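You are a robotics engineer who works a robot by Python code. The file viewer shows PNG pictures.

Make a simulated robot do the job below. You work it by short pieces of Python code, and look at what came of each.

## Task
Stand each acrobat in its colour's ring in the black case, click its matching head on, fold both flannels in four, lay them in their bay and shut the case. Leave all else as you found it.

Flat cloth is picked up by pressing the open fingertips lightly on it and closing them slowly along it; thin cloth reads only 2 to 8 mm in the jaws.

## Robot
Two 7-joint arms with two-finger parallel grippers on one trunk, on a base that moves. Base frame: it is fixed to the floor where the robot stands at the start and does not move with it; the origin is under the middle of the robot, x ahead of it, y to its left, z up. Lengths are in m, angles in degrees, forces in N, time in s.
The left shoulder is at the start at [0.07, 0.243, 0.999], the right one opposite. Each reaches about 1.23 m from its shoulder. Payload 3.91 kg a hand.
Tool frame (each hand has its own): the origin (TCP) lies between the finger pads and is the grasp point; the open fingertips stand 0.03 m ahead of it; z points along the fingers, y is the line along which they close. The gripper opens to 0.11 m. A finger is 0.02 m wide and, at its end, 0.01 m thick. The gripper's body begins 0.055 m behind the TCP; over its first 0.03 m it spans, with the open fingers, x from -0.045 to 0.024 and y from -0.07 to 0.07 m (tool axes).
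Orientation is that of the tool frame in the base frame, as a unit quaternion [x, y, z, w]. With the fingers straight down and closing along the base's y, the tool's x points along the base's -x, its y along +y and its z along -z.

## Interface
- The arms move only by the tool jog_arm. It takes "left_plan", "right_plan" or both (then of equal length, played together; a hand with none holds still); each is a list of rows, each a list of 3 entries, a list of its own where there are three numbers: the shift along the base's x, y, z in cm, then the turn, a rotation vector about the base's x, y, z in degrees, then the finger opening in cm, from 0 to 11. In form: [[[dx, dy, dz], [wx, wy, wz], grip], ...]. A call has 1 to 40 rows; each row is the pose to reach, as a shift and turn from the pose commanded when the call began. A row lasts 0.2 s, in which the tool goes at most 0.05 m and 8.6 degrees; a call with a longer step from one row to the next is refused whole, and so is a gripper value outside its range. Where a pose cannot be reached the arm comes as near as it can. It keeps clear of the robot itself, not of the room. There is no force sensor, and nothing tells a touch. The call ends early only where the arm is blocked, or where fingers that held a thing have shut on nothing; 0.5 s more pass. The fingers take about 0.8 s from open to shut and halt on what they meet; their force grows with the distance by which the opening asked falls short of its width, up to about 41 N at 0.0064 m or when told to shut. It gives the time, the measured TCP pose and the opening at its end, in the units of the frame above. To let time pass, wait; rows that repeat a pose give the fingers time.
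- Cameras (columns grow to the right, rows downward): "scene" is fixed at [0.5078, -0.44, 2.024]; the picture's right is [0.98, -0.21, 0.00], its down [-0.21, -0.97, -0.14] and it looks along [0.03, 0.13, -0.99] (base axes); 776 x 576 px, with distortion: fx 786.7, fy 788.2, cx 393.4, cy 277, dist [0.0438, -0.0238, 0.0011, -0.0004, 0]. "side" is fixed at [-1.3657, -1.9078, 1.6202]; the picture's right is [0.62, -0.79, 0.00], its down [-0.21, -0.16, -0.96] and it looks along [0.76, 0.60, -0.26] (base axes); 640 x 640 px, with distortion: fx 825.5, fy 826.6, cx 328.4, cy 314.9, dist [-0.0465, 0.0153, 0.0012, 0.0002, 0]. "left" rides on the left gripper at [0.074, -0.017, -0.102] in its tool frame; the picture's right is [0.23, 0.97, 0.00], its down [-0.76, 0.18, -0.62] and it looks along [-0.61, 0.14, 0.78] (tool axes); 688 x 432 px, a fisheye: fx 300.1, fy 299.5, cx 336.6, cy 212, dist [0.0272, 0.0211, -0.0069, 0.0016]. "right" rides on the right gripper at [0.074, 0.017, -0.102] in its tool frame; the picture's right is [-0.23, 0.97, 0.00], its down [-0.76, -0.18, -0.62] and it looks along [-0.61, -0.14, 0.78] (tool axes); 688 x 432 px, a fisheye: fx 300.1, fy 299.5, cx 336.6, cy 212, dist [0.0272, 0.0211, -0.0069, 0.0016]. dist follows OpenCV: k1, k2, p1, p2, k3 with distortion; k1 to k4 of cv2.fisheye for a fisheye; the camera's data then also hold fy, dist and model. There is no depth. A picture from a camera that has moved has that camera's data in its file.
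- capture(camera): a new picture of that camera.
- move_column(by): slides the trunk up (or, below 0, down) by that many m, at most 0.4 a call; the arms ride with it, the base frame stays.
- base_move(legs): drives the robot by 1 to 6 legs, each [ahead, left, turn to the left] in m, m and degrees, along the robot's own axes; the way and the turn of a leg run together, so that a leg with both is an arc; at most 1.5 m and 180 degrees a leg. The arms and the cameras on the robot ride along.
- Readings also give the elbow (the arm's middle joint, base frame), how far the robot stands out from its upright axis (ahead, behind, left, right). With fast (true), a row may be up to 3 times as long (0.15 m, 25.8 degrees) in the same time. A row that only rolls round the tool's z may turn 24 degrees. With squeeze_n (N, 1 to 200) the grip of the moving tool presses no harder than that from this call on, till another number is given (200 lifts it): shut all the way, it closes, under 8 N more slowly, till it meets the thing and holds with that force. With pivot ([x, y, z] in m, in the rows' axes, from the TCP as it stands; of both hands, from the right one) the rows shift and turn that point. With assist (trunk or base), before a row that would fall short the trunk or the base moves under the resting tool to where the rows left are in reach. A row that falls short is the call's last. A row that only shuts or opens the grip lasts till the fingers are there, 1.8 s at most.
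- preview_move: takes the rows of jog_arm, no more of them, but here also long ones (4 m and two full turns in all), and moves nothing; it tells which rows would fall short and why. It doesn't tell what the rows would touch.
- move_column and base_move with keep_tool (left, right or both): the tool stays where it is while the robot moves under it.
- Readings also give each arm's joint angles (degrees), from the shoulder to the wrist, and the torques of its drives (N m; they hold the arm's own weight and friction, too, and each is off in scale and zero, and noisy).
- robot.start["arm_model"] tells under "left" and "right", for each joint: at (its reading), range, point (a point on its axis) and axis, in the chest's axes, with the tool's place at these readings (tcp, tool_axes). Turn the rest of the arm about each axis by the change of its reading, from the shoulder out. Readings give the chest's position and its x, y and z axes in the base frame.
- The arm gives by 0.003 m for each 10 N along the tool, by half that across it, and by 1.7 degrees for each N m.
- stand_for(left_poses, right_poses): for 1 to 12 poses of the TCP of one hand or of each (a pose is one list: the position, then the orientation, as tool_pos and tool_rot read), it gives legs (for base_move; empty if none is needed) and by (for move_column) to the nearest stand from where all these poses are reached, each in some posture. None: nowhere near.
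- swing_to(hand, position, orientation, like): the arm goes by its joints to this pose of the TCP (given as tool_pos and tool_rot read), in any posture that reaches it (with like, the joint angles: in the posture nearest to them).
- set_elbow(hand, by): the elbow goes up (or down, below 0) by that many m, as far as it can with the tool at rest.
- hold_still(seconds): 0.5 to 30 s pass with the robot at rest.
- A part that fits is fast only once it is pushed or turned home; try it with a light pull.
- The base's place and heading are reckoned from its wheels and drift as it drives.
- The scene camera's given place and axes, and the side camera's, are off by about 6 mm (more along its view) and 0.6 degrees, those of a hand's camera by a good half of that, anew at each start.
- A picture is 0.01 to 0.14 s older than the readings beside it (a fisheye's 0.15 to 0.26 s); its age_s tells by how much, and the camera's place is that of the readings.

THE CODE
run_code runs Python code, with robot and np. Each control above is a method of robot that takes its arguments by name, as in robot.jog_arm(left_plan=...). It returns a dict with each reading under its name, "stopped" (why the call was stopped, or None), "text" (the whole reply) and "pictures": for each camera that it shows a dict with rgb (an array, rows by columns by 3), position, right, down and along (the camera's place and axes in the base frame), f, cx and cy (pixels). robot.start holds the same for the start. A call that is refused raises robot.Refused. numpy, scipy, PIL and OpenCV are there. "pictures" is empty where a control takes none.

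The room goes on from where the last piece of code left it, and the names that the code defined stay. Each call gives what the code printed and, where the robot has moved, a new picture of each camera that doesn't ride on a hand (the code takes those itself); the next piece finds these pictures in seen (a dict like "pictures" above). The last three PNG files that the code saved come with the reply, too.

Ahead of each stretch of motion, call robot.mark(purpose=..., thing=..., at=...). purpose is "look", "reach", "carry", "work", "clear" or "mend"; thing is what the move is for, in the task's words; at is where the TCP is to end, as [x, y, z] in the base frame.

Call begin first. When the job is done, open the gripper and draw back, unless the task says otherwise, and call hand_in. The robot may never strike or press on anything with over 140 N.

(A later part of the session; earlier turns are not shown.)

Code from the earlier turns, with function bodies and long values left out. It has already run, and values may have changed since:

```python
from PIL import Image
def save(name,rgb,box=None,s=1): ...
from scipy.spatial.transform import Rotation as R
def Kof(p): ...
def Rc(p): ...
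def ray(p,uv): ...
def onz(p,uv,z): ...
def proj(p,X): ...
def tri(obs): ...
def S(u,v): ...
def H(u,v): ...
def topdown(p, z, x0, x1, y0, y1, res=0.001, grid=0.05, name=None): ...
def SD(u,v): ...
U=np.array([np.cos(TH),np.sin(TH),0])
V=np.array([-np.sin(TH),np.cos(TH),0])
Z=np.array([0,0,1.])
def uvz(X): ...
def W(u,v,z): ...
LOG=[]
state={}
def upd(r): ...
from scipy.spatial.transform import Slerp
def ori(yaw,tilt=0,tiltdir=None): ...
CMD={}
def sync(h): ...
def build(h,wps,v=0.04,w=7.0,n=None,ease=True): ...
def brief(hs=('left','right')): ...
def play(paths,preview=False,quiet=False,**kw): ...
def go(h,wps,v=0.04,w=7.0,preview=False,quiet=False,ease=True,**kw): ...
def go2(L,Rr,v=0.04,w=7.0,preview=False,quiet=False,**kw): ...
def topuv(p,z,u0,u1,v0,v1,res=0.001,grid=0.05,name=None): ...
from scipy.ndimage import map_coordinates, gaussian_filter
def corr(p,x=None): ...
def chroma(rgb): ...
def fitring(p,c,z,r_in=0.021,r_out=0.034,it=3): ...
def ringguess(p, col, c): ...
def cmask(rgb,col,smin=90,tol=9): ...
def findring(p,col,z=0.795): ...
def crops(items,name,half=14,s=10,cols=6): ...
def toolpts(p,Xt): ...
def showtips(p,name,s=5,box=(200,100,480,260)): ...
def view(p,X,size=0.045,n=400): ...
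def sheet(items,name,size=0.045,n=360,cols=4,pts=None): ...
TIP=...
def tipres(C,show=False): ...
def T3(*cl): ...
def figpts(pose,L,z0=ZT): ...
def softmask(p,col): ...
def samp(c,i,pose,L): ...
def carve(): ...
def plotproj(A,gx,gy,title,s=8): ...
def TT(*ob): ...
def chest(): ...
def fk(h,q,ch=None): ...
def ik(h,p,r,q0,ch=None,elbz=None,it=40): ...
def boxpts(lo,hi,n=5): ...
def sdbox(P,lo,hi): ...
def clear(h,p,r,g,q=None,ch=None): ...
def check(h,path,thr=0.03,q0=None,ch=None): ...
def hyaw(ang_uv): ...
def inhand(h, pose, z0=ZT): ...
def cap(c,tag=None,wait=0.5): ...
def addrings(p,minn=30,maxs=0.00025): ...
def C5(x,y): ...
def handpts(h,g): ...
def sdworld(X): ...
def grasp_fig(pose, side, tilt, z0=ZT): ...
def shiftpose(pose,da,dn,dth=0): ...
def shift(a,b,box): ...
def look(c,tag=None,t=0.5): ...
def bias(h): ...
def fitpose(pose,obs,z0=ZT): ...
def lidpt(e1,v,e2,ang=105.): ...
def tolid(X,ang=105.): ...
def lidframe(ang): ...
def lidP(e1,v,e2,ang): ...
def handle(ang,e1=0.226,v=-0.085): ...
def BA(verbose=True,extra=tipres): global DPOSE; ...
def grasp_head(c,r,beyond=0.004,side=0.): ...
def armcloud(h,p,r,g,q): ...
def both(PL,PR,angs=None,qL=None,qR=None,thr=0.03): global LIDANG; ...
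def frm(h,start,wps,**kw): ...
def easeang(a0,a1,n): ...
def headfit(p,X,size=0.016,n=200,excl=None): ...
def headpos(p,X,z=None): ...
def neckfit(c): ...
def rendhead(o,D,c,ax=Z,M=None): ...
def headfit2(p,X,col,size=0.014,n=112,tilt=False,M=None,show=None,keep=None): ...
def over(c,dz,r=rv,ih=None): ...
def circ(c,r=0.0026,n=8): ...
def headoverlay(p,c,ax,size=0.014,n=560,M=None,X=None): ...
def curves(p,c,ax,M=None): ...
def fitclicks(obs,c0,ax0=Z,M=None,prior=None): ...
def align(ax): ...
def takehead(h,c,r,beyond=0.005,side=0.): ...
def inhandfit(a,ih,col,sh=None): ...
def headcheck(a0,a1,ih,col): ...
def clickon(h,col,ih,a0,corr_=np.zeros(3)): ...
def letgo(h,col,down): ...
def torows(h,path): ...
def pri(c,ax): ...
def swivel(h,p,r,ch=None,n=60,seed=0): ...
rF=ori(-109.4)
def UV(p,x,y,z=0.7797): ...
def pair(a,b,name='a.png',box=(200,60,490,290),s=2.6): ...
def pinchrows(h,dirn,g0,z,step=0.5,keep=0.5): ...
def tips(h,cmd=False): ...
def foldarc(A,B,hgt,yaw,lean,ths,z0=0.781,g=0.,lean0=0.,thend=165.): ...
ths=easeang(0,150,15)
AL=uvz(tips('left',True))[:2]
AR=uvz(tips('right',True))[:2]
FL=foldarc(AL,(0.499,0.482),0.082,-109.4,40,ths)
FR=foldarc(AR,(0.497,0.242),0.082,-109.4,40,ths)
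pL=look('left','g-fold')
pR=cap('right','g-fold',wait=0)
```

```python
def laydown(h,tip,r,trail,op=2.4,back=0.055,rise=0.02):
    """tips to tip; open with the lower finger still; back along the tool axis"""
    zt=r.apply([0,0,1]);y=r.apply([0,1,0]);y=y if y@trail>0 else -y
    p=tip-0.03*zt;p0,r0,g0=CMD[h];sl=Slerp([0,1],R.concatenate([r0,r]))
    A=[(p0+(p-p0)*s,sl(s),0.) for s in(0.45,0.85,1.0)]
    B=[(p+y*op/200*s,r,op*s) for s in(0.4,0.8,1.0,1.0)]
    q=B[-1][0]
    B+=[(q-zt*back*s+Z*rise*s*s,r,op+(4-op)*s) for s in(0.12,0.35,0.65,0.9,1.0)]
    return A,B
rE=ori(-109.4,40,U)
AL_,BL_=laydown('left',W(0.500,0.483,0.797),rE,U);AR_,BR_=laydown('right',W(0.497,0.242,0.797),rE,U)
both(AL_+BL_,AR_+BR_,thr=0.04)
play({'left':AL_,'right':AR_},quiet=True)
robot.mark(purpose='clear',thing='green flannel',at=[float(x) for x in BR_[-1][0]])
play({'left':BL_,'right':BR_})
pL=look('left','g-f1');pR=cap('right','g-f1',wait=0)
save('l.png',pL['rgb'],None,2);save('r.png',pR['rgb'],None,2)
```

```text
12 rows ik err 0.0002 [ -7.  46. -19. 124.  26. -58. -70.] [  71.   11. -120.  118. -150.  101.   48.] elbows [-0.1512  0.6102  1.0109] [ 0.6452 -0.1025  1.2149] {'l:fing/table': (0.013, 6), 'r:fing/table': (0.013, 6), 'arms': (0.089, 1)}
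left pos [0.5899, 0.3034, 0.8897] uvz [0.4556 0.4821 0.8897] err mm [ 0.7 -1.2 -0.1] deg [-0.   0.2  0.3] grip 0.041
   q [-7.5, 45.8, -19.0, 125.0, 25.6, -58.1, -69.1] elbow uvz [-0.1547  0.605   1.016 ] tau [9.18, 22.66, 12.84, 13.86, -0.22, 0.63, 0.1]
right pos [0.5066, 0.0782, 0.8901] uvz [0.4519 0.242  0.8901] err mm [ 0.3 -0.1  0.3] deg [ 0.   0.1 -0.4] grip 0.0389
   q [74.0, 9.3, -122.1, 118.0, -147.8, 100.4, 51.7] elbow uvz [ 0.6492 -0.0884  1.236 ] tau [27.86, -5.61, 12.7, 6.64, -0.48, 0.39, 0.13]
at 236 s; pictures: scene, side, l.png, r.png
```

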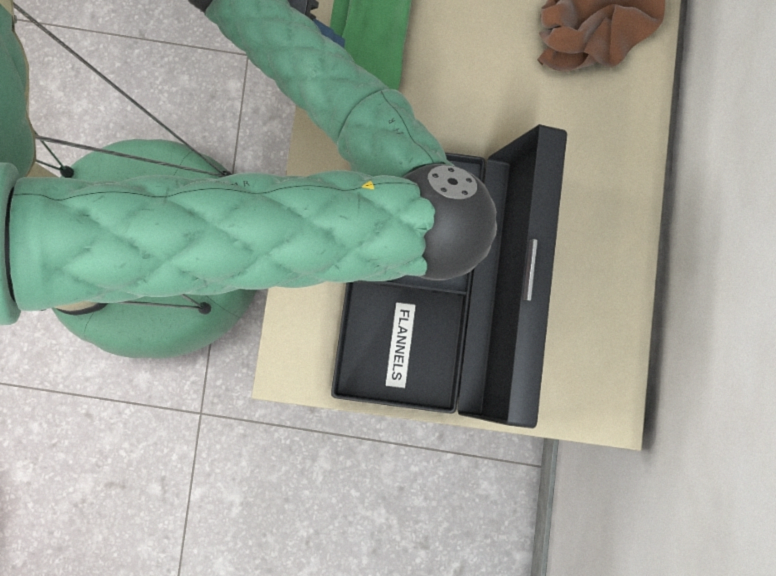

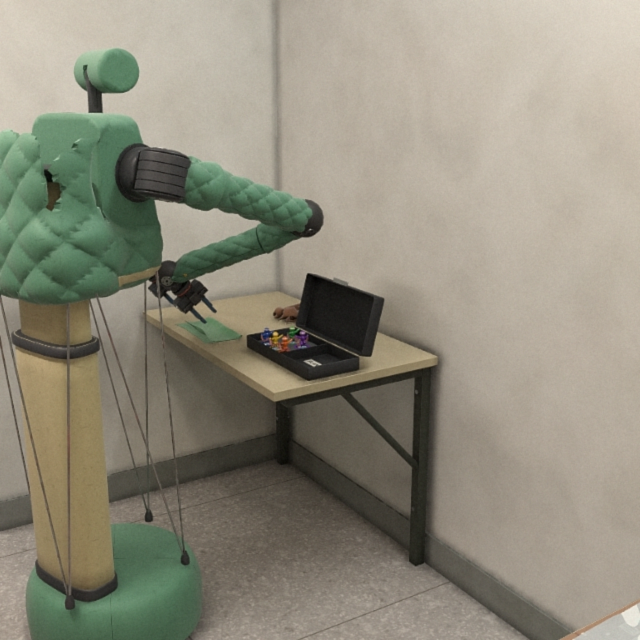

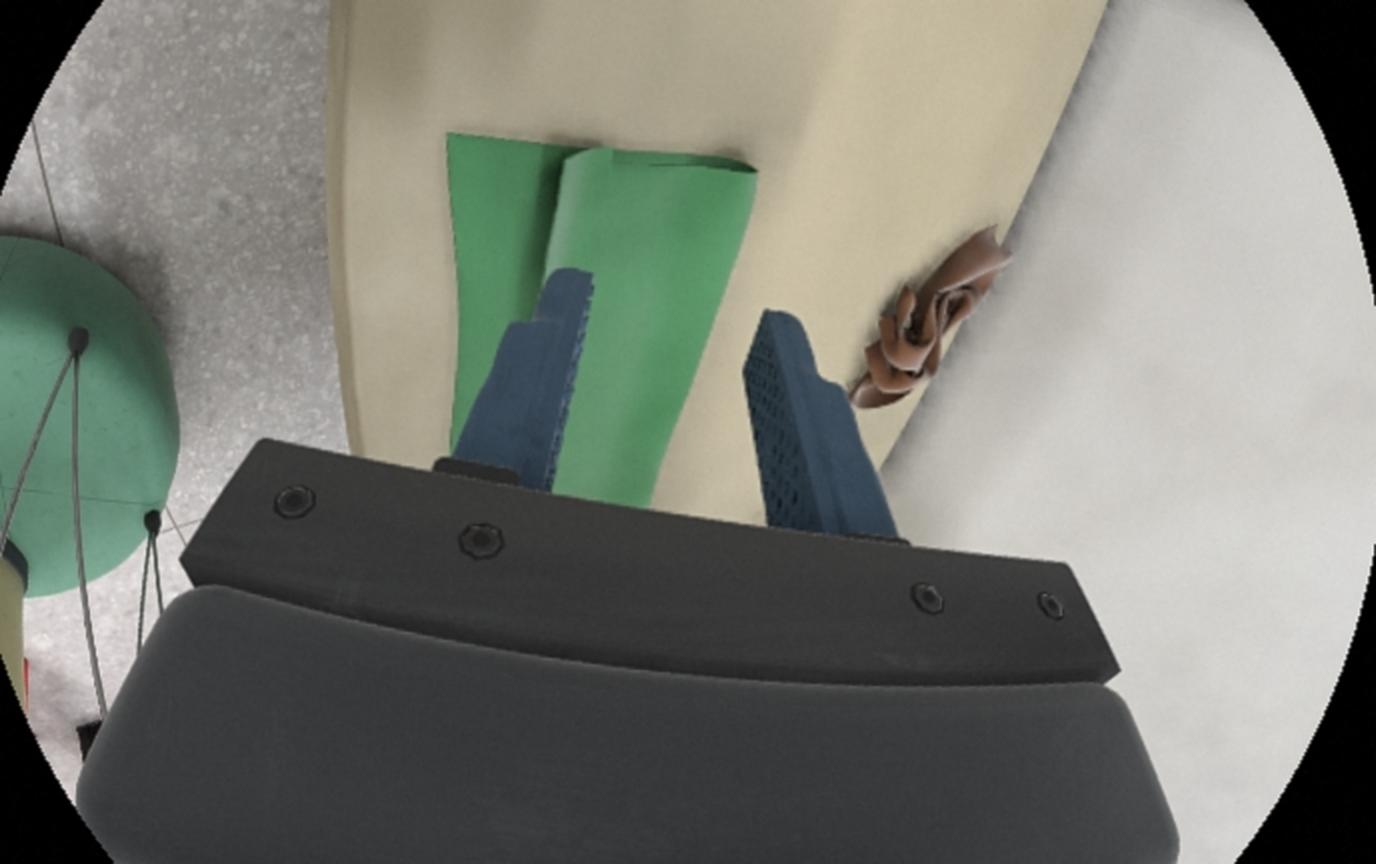

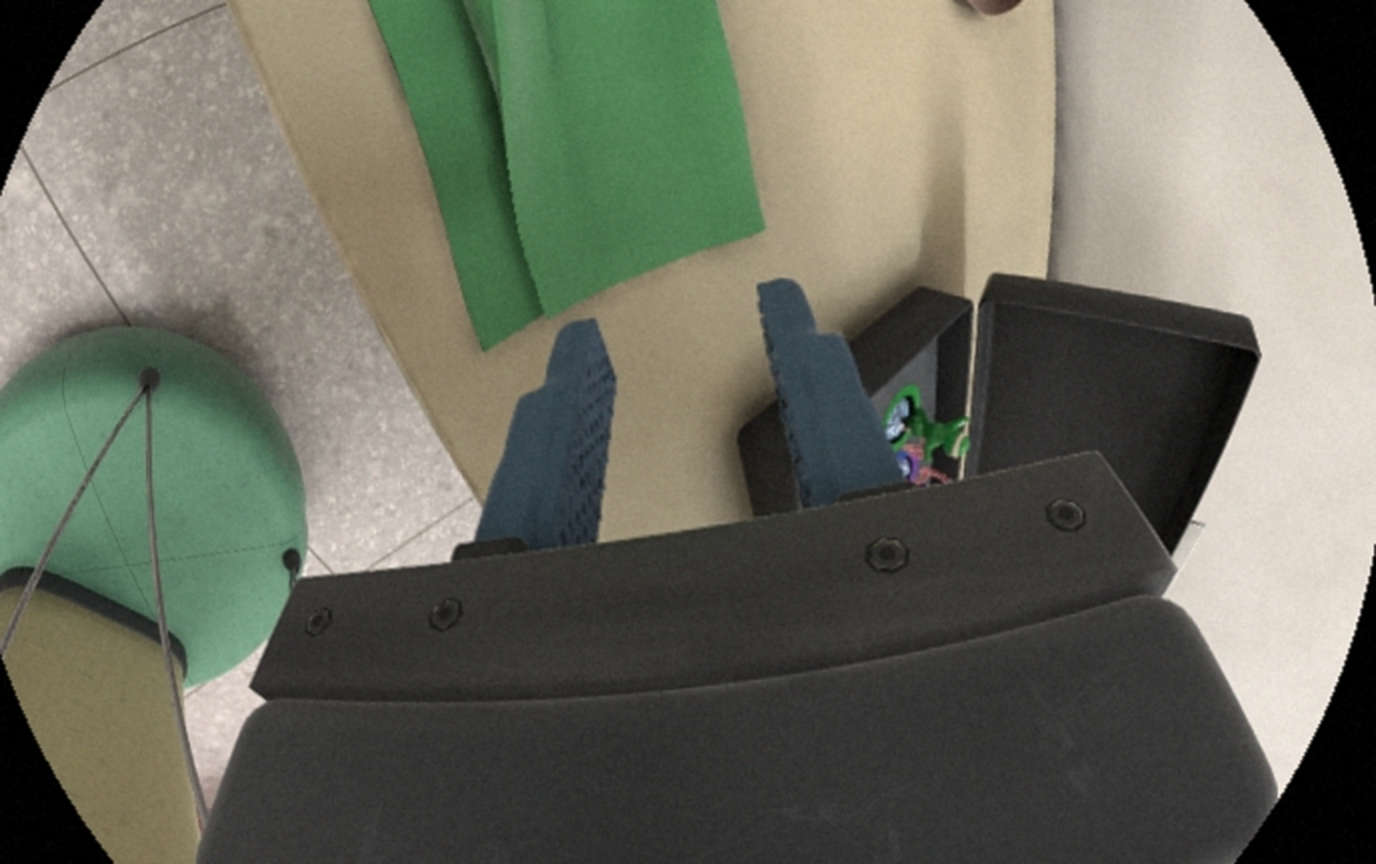

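```python
save('a.png',pL['rgb'],(210,50,390,170),8)
save('b.png',pR['rgb'],(180,0,390,190),6)
save('c.png',seen['scene']['rgb'],(310,0,430,110),8)
```

```text
at 236 s; pictures: a.png, b.png, c.png
```

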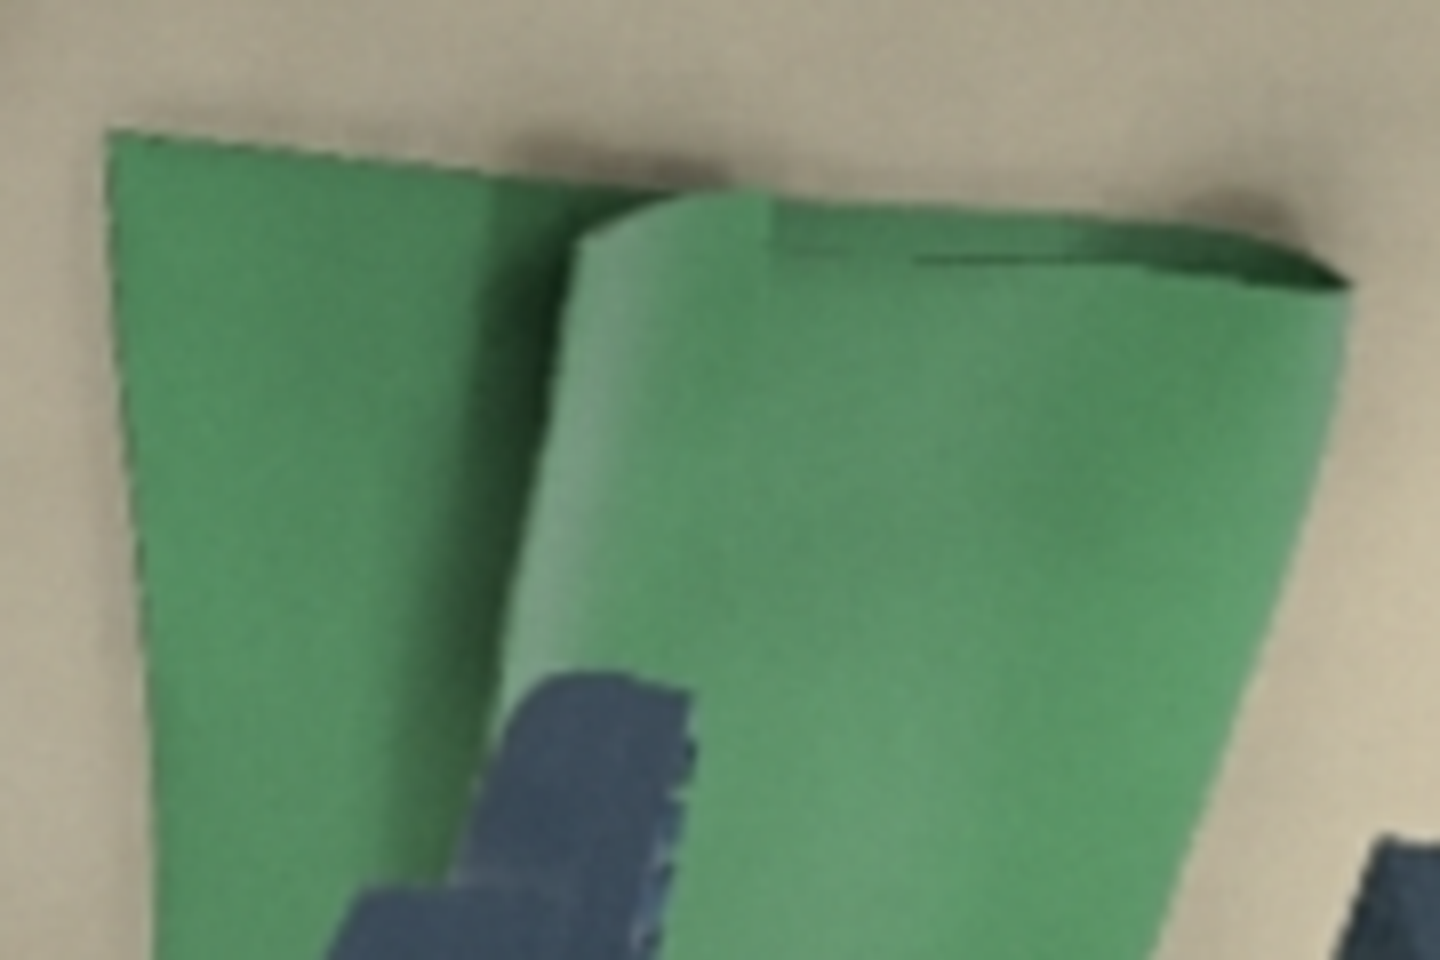

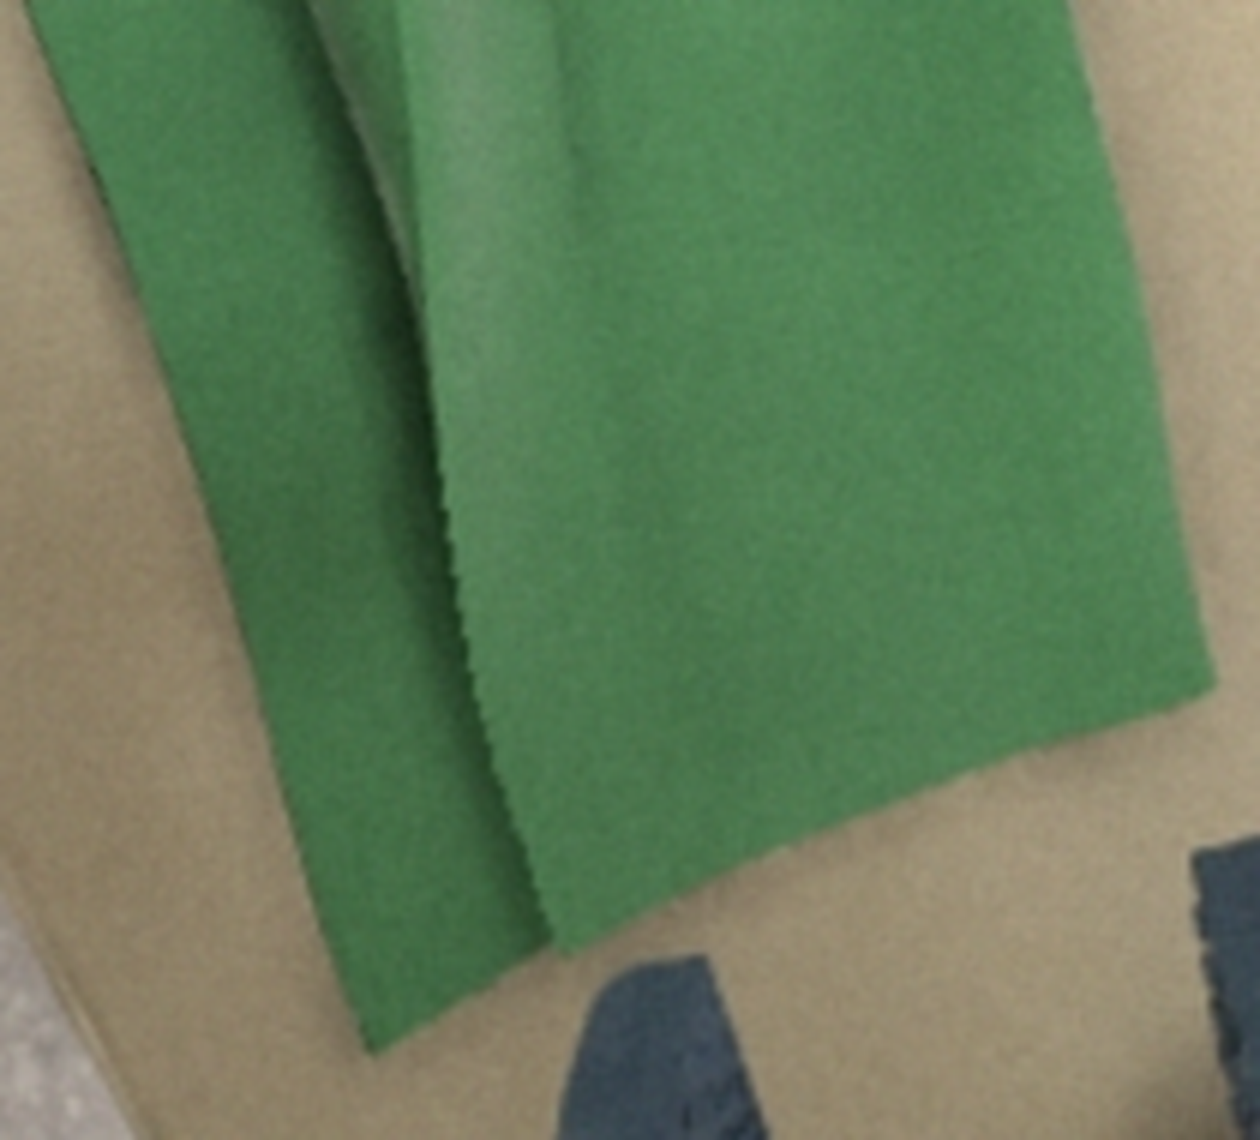

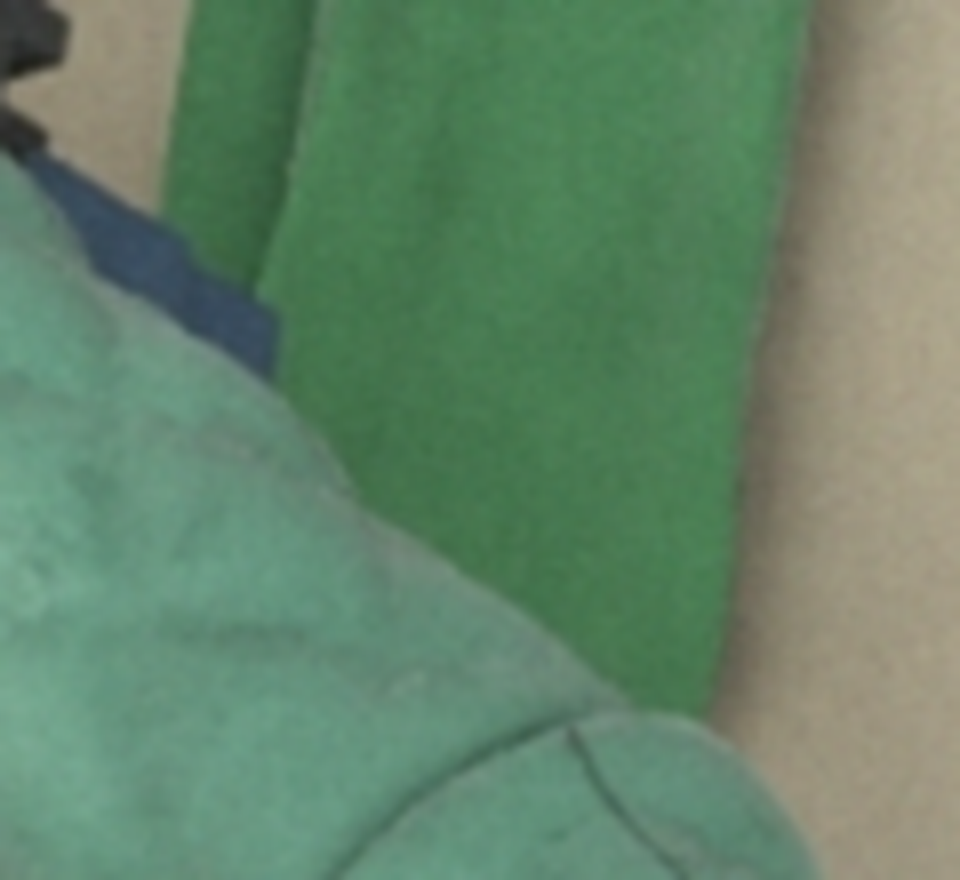

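```python
def onv(p,px,v):
    q=corr(p);d=ray(q,px);d=d[1] if isinstance(d,tuple) else d
    o=np.array(q['position']);t=(v-o@V)/(d@V);return np.round(uvz(o+t*d),4)
zz=lambda x,y:np.array([x/8+210-0.5,y/8+50-0.5])
print('cam',uvz(pL['position']),uvz(pR['position']))
for nm,xy in [('free corner',(772,192)),('flap mid',(670,200)),('hem crease',(578,240)),('top edge',(920,260)),('top edge2',(1140,265)),('main crease',(1354,288)),('low',(1200,228))]:
    print(nm,[np.round(uvz(onz(corr(pL),zz(*xy),z)),4).tolist() for z in(0.783,0.787,0.795)])
zr=lambda x,y:np.array([x/6+180-0.5,y/6-0.5])
for nm,xy in [('hem corner',(565,958)),('hem',(430,400)),('hem2',(400,10)),('hem low',(310,10)),('free edge',(560,100)),('free edge2',(620,450))]:
    print(nm,[np.round(uvz(onz(corr(pR),zr(*xy),z)),4).tolist() for z in(0.783,0.787,0.795)])
def enh(rgb,lo=None,hi=None):
    g=rgb.astype(float).mean(2);g=gaussian_filter(g,0.8);lo=lo or np.percentile(g,5);hi=hi or np.percentile(g,70)
    return np.clip((g-lo)/(hi-lo)*255,0,255).astype(np.uint8)
a=topuv(corr(pL),0.786,0.42,0.62,0.20,0.53,res=0.0004,grid=0.05,name='a.png')
b=topuv(corr(pR),0.786,0.42,0.62,0.20,0.53,res=0.0004,grid=0.05,name='b.png')
c=topuv(corr(seen['scene']|{'cam':'scene'}),0.786,0.42,0.62,0.20,0.53,res=0.0004,grid=0.05,name='c.png')
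A=[np.array(Image.open(n).convert('RGB')).astype(float) for n in('a.png','b.png','c.png')]
Image.fromarray(np.clip((np.vstack(A)-60)*2.2,0,255).astype(np.uint8)).save('d.png')
import os
for n in('a.png','b.png','c.png'): os.remove(n)
```

```text
cam [0.3761 0.5559 0.956 ] [0.3999 0.3162 0.979 ]
free corner [[0.5091, 0.5026, 0.783], [0.506, 0.5038, 0.787], [0.5, 0.5061, 0.795]]
flap mid [[0.4982, 0.5018, 0.783], [0.4955, 0.503, 0.787], [0.4899, 0.5053, 0.795]]
hem crease [[0.4895, 0.4981, 0.783], [0.4869, 0.4994, 0.787], [0.4817, 0.5019, 0.795]]
top edge [[0.5281, 0.4962, 0.783], [0.5247, 0.4975, 0.787], [0.5177, 0.5001, 0.795]]
top edge2 [[0.5577, 0.4962, 0.783], [0.5535, 0.4975, 0.787], [0.5452, 0.5002, 0.795]]
main crease [[0.5925, 0.4947, 0.783], [0.5876, 0.496, 0.787], [0.5777, 0.4987, 0.795]]
low [[0.565, 0.5007, 0.783], [0.5607, 0.5019, 0.787], [0.552, 0.5043, 0.795]]
hem corner [[0.47, 0.2234, 0.783], [0.4685, 0.2253, 0.787], [0.4656, 0.2292, 0.795]]
hem [[0.4788, 0.293, 0.783], [0.4771, 0.2935, 0.787], [0.4738, 0.2945, 0.795]]
hem2 [[0.4904, 0.3358, 0.783], [0.4885, 0.3354, 0.787], [0.4847, 0.3346, 0.795]]
hem low [[0.4805, 0.3386, 0.783], [0.4788, 0.3382, 0.787], [0.4754, 0.3373, 0.795]]
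free edge [[0.5058, 0.3206, 0.783], [0.5036, 0.3205, 0.787], [0.4992, 0.3204, 0.795]]
free edge2 [[0.4994, 0.2788, 0.783], [0.4974, 0.2796, 0.787], [0.4932, 0.2812, 0.795]]
at 236 s; pictures: d.png
```

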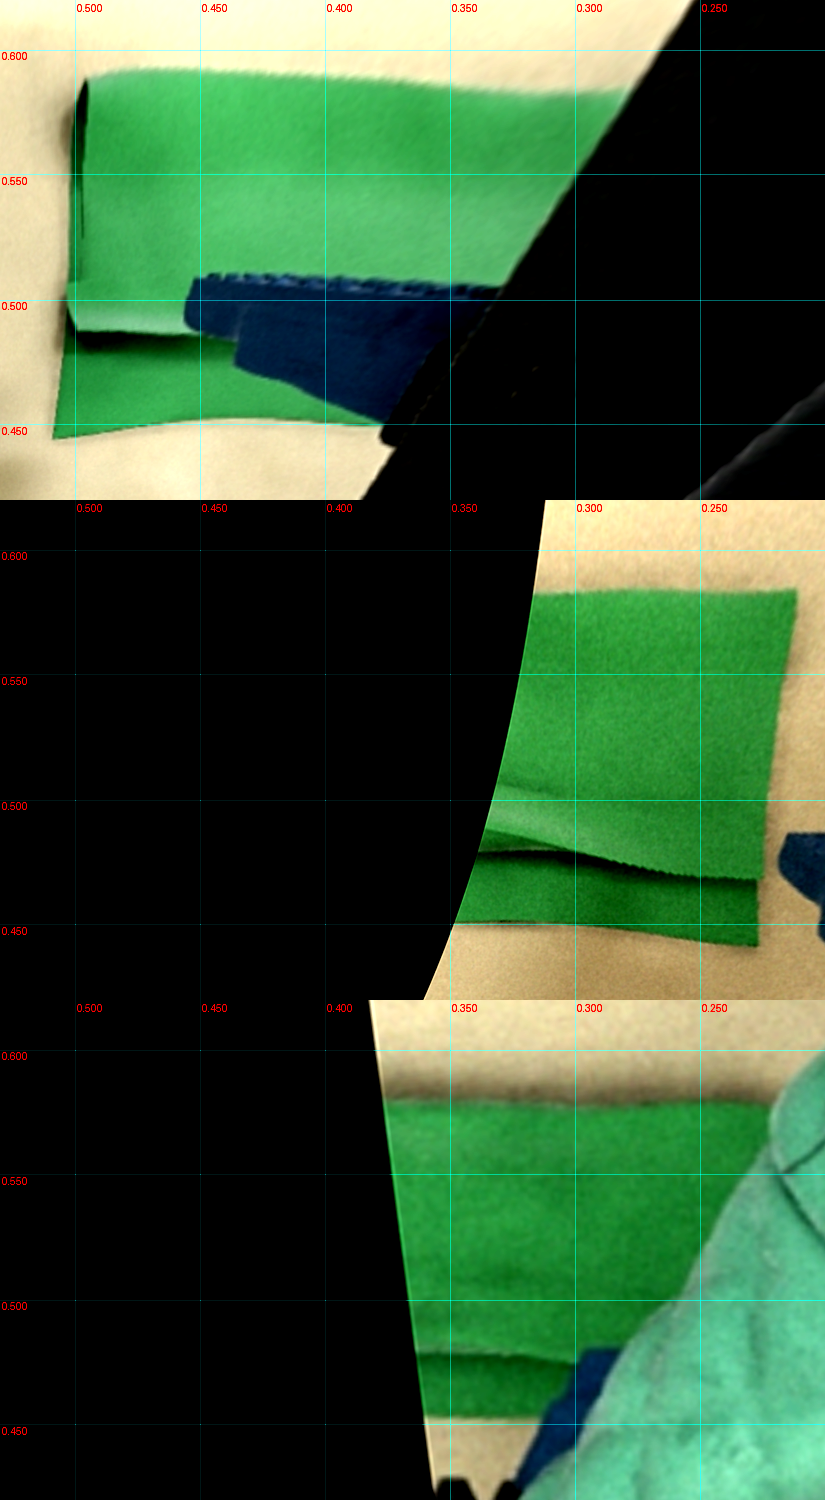

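```python
tags={}
for p in LOG:
    if p.get('tag') and str(p['tag']).startswith('g-'): tags[(p['tag'],p['cam'])]=p
print(list(tags))
def Z2(p,box,s):
    im=np.array(Image.fromarray(p['rgb']).crop(box).resize(((box[2]-box[0])*s,(box[3]-box[1])*s),Image.BICUBIC)).astype(float)
    return np.clip((im-30)*1.5,0,255).astype(np.uint8)
Image.fromarray(np.hstack([Z2(tags[('g-pinch','left')],(315,110,385,170),11),Z2(tags[('g-fold','left')],(320,92,390,152),11)])).save('a.png')
Image.fromarray(Z2(seen['scene'],(530,0,680,85),10)).save('b.png')
Image.fromarray(Z2(tags[('g-fold','left')],(430,120,545,235),9)).save('c.png')
```

```text
[('g-pre', 'left'), ('g-pre', 'right'), ('g-down', 'left'), ('g-down', 'right'), ('g-pinch', 'left'), ('g-pinch', 'right'), ('g-fold', 'left'), ('g-fold', 'right'), ('g-f1', 'left'), ('g-f1', 'right')]
at 236 s; pictures: a.png, b.png, c.png
```

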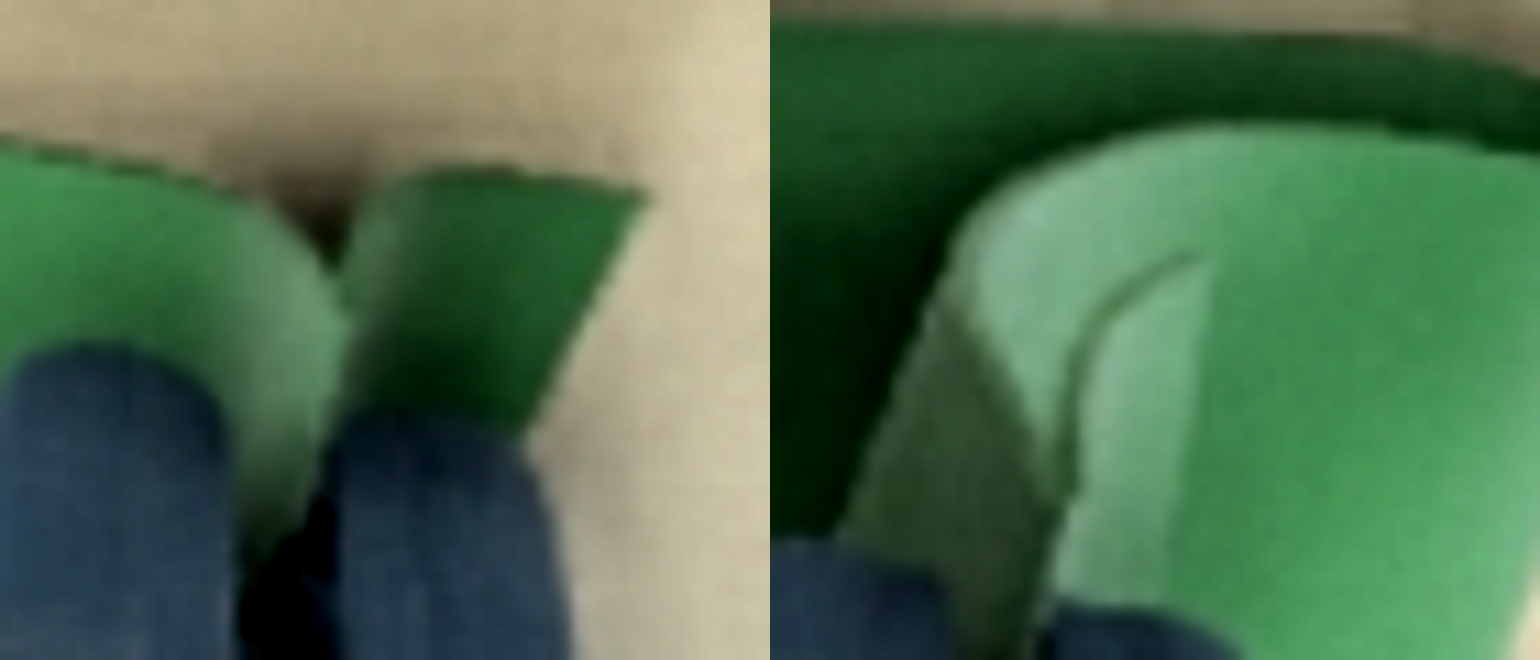

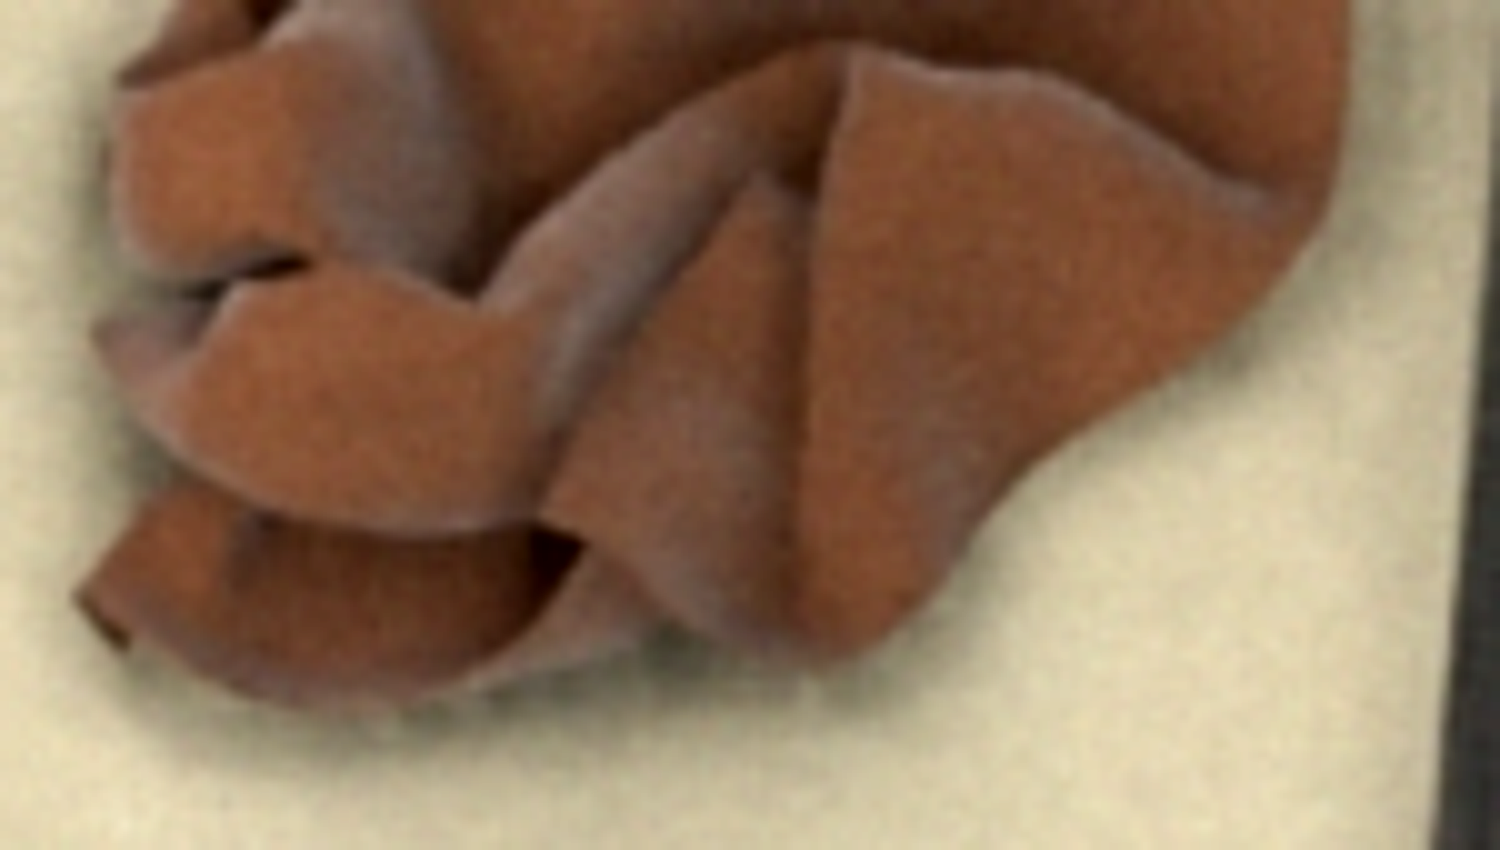

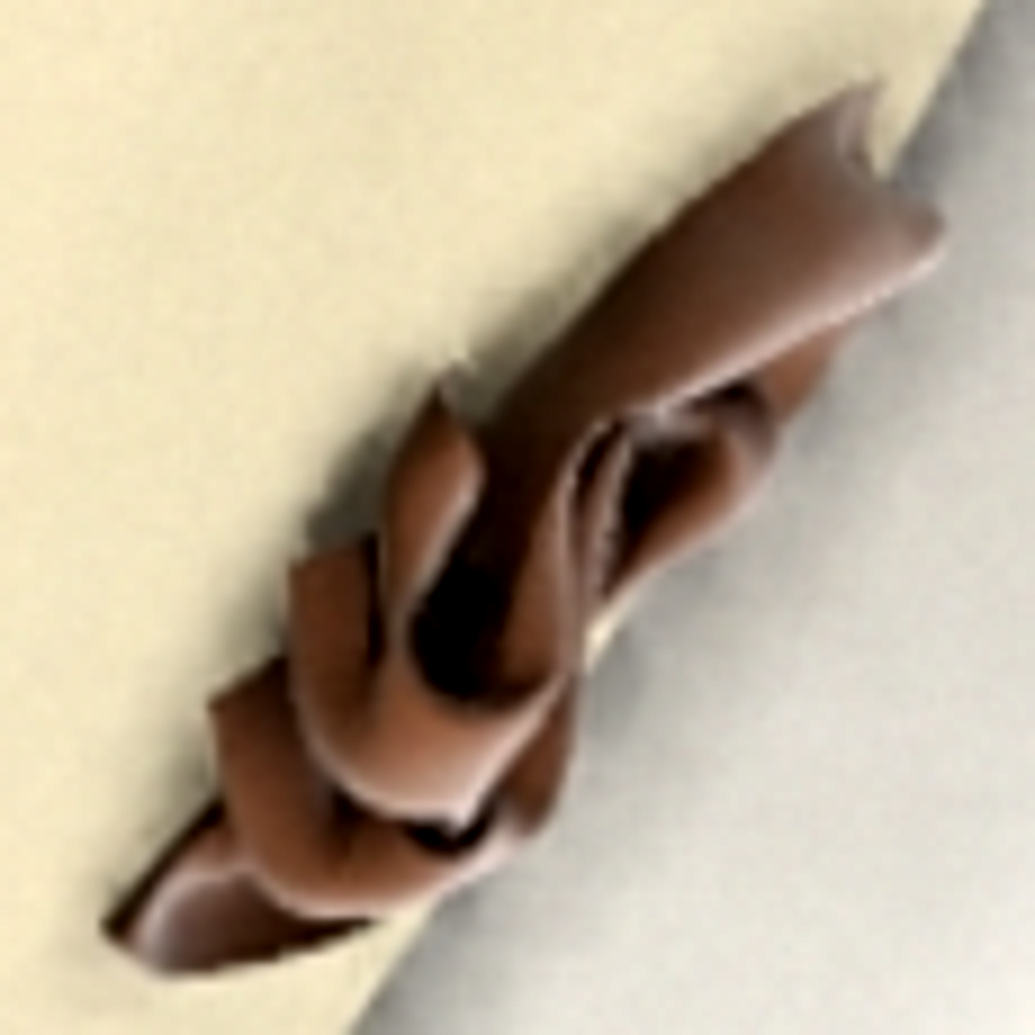

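```python
op=5.5
hL=W(0.517-op/200,0.457,0.8137);hR=W(0.509-op/200,0.268,0.8137)
wL=[(hL+0.03*Z,rF,op,0.025),(hL+0.006*Z,rF,op,0.012),(hL,rF,op,0.004)];wR=[(hR+0.03*Z,rF,op,0.025),(hR+0.006*Z,rF,op,0.012),(hR,rF,op,0.004)]
a=build('left',wL);b=build('right',wR,n=len(a));both(a,b,thr=0.04)
r=play({'left':a,'right':b},preview=True)
if 'every row' in r['text']:
    robot.mark(purpose='mend',thing='green flannel',at=[float(x) for x in hR])
    play({'left':a,'right':b})
    pL=look('left','g-hem0');pR=cap('right','g-hem0',wait=0);pair(pL,pR)
```

```text
11 rows ik err 0.0002 [ 14.  37. -34. 108.  38. -97. -71.] [  68.   18. -112.  104. -119.   69.   25.] elbows [0.009  0.5947 0.9759] [ 0.6461 -0.1624  1.1994] {'l:fing/table': (0.006, 10), 'r:fing/table': (0.006, 10), 'arms': (0.04, 10)}
every row is in reach
left pos [0.6144, 0.2674, 0.8129] uvz [0.4907 0.4563 0.8129] err mm [ 0.9 -1.1 -0.8] deg [0.1 0.1 0.3] grip 0.055
   q [13.0, 37.4, -33.7, 108.8, 38.0, -96.5, -71.0] elbow uvz [0.0043 0.5899 0.98  ] tau [20.84, 15.58, 13.23, 14.61, -0.15, -0.03, 0.15]
right pos [0.5426, 0.0931, 0.814] uvz [0.4809 0.268  0.814 ] err mm [-0.6  0.3  0.3] deg [-0.   0.3 -0.4] grip 0.0558
   q [68.0, 17.7, -111.1, 104.7, -119.3, 70.3, 26.0] elbow uvz [ 0.6449 -0.1694  1.194 ] tau [29.6, -4.12, 12.57, 7.14, -0.25, -0.08, 0.17]
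at 239 s; pictures: scene, side, a.png
```

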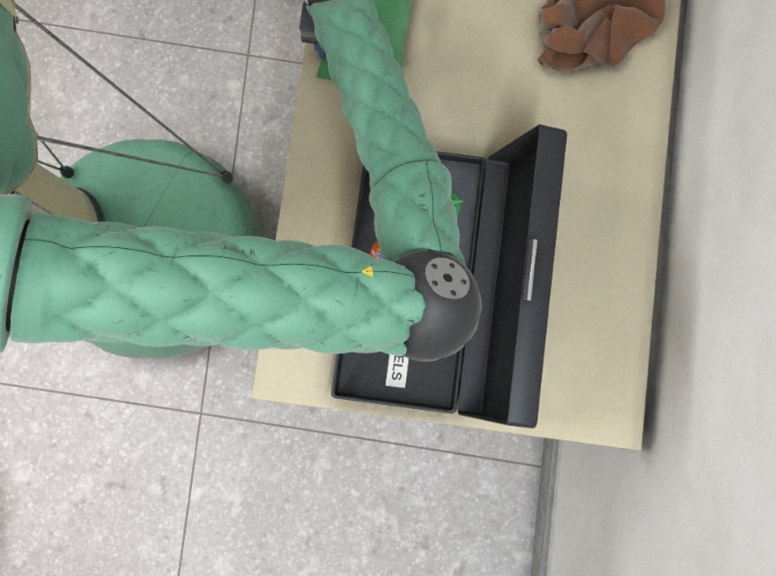

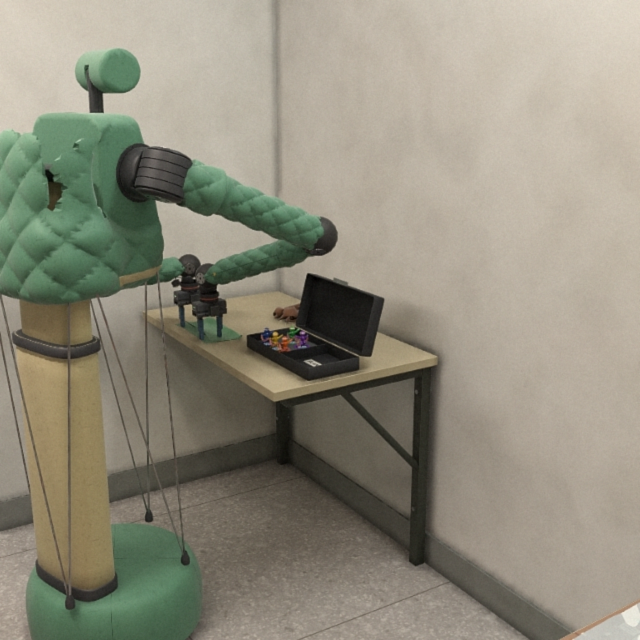

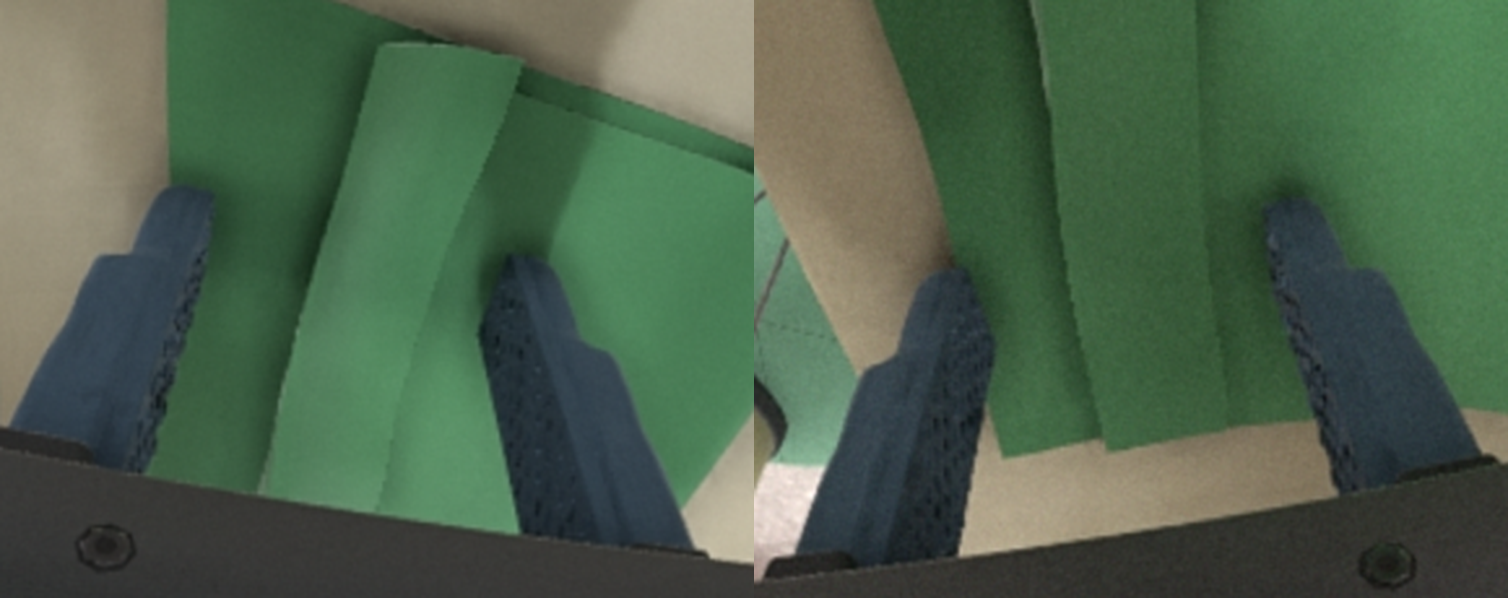

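```python
p1=tags[('g-f1','left')];p1r=tags[('g-f1','right')]
def PP(x,y,k=0): return np.array([(x-754*k+0.5)/2.6+200-0.5,(y+0.5)/2.6+60-0.5])
def tri2(*ob):
    X,e=tri([(corr(p),uv) for p,uv in ob]);return np.round(uvz(X),4),np.round(np.abs(e).max(),1)
print('free corner L',tri2((p1,zz(772,192)),(pL,PP(524,60))))
print('crease L',tri2((p1,zz(578,240)),(pL,PP(377,46))))
print('hem corner R',tri2((p1r,zr(565,958)),(pR,PP(1108,452,1))))
print('low corner R',tri2((p1r,zr(372,1057)),(pR,PP(1002,458,1))))
print(TIP)
save('a.png',pL['rgb'],(300,60,460,230),7);save('b.png',pR['rgb'],(290,80,450,250),7)
```

```text
free corner L (array([0.5096, 0.5025, 0.7824]), np.float64(0.0))
crease L (array([0.4838, 0.5006, 0.7918]), np.float64(0.7))
hem corner R (array([0.4682, 0.2257, 0.7875]), np.float64(0.2))
low corner R (array([0.4424, 0.2254, 0.7828]), np.float64(0.1))
[(7, -1, 1, (267.0, 130.6)), (7, 1, 1, (407.9, 160.2)), (7, 1, -1, (395.7, 190.4)), (6, -1, 1, (226.8, 124.7)), (6, 1, 1, (442.6, 169.0)), (6, 1, -1, (429.2, 197.7)), (5, -1, 1, (234.0, 173.6)), (5, -1, -1, (247.6, 201.9)), (5, 1, 1, (448.9, 128.4))]
at 239 s; pictures: a.png, b.png
```

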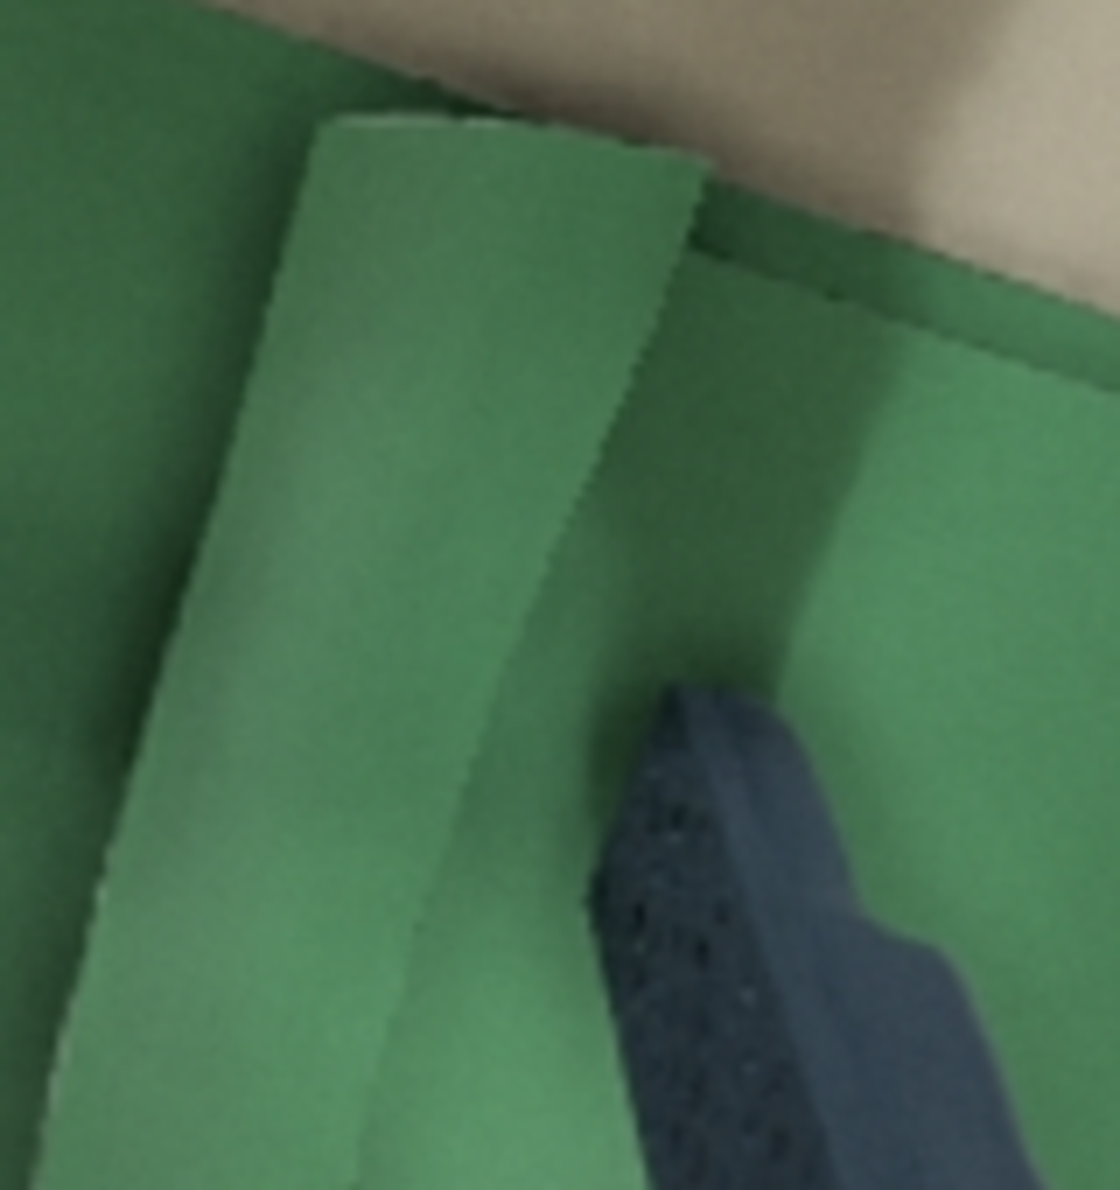

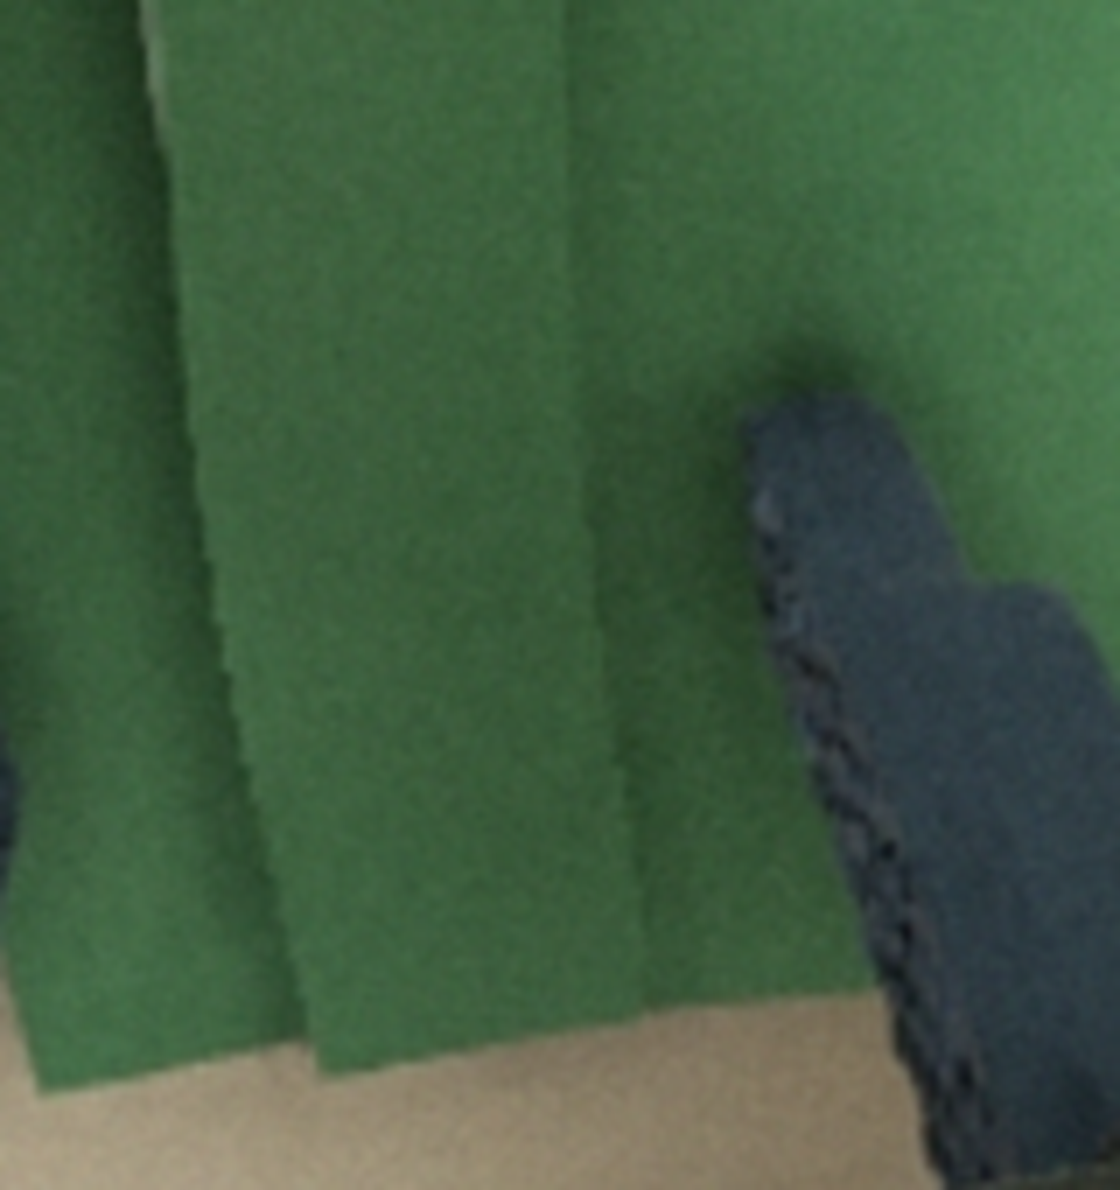

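```python
b0={h:bias(h)[2] for h in('left','right')}
P2={h:[(np.array([CMD[h][0][0],CMD[h][0][1],z]),rF,op) for z in (0.8122,0.8108)] for h in('left','right')}
play(P2)
print(b0)
```

```text
left pos [0.6136, 0.2677, 0.8118] uvz [0.4898 0.4563 0.8118] err mm [ 0.1 -0.8  1. ] deg [ 0.1 -0.1  0.3] grip 0.055
   q [12.9, 37.5, -33.7, 108.8, 37.9, -96.2, -71.0] elbow uvz [0.0024 0.5893 0.98  ] tau [19.63, 15.24, 11.84, 12.98, -0.1, -0.05, 0.06]
right pos [0.5427, 0.0931, 0.8118] uvz [0.481  0.2681 0.8118] err mm [-0.5  0.3  1. ] deg [-0.2  0.  -0.4] grip 0.052
   q [67.8, 17.6, -111.2, 104.4, -119.5, 70.3, 26.0] elbow uvz [ 0.6446 -0.1685  1.193 ] tau [29.08, -4.68, 11.92, 7.27, -0.04, -0.18, 0.23]
{'left': np.float64(-0.00019999999999997797), 'right': np.float64(0.000500000000000056)}
at 240 s; pictures: scene, side
```

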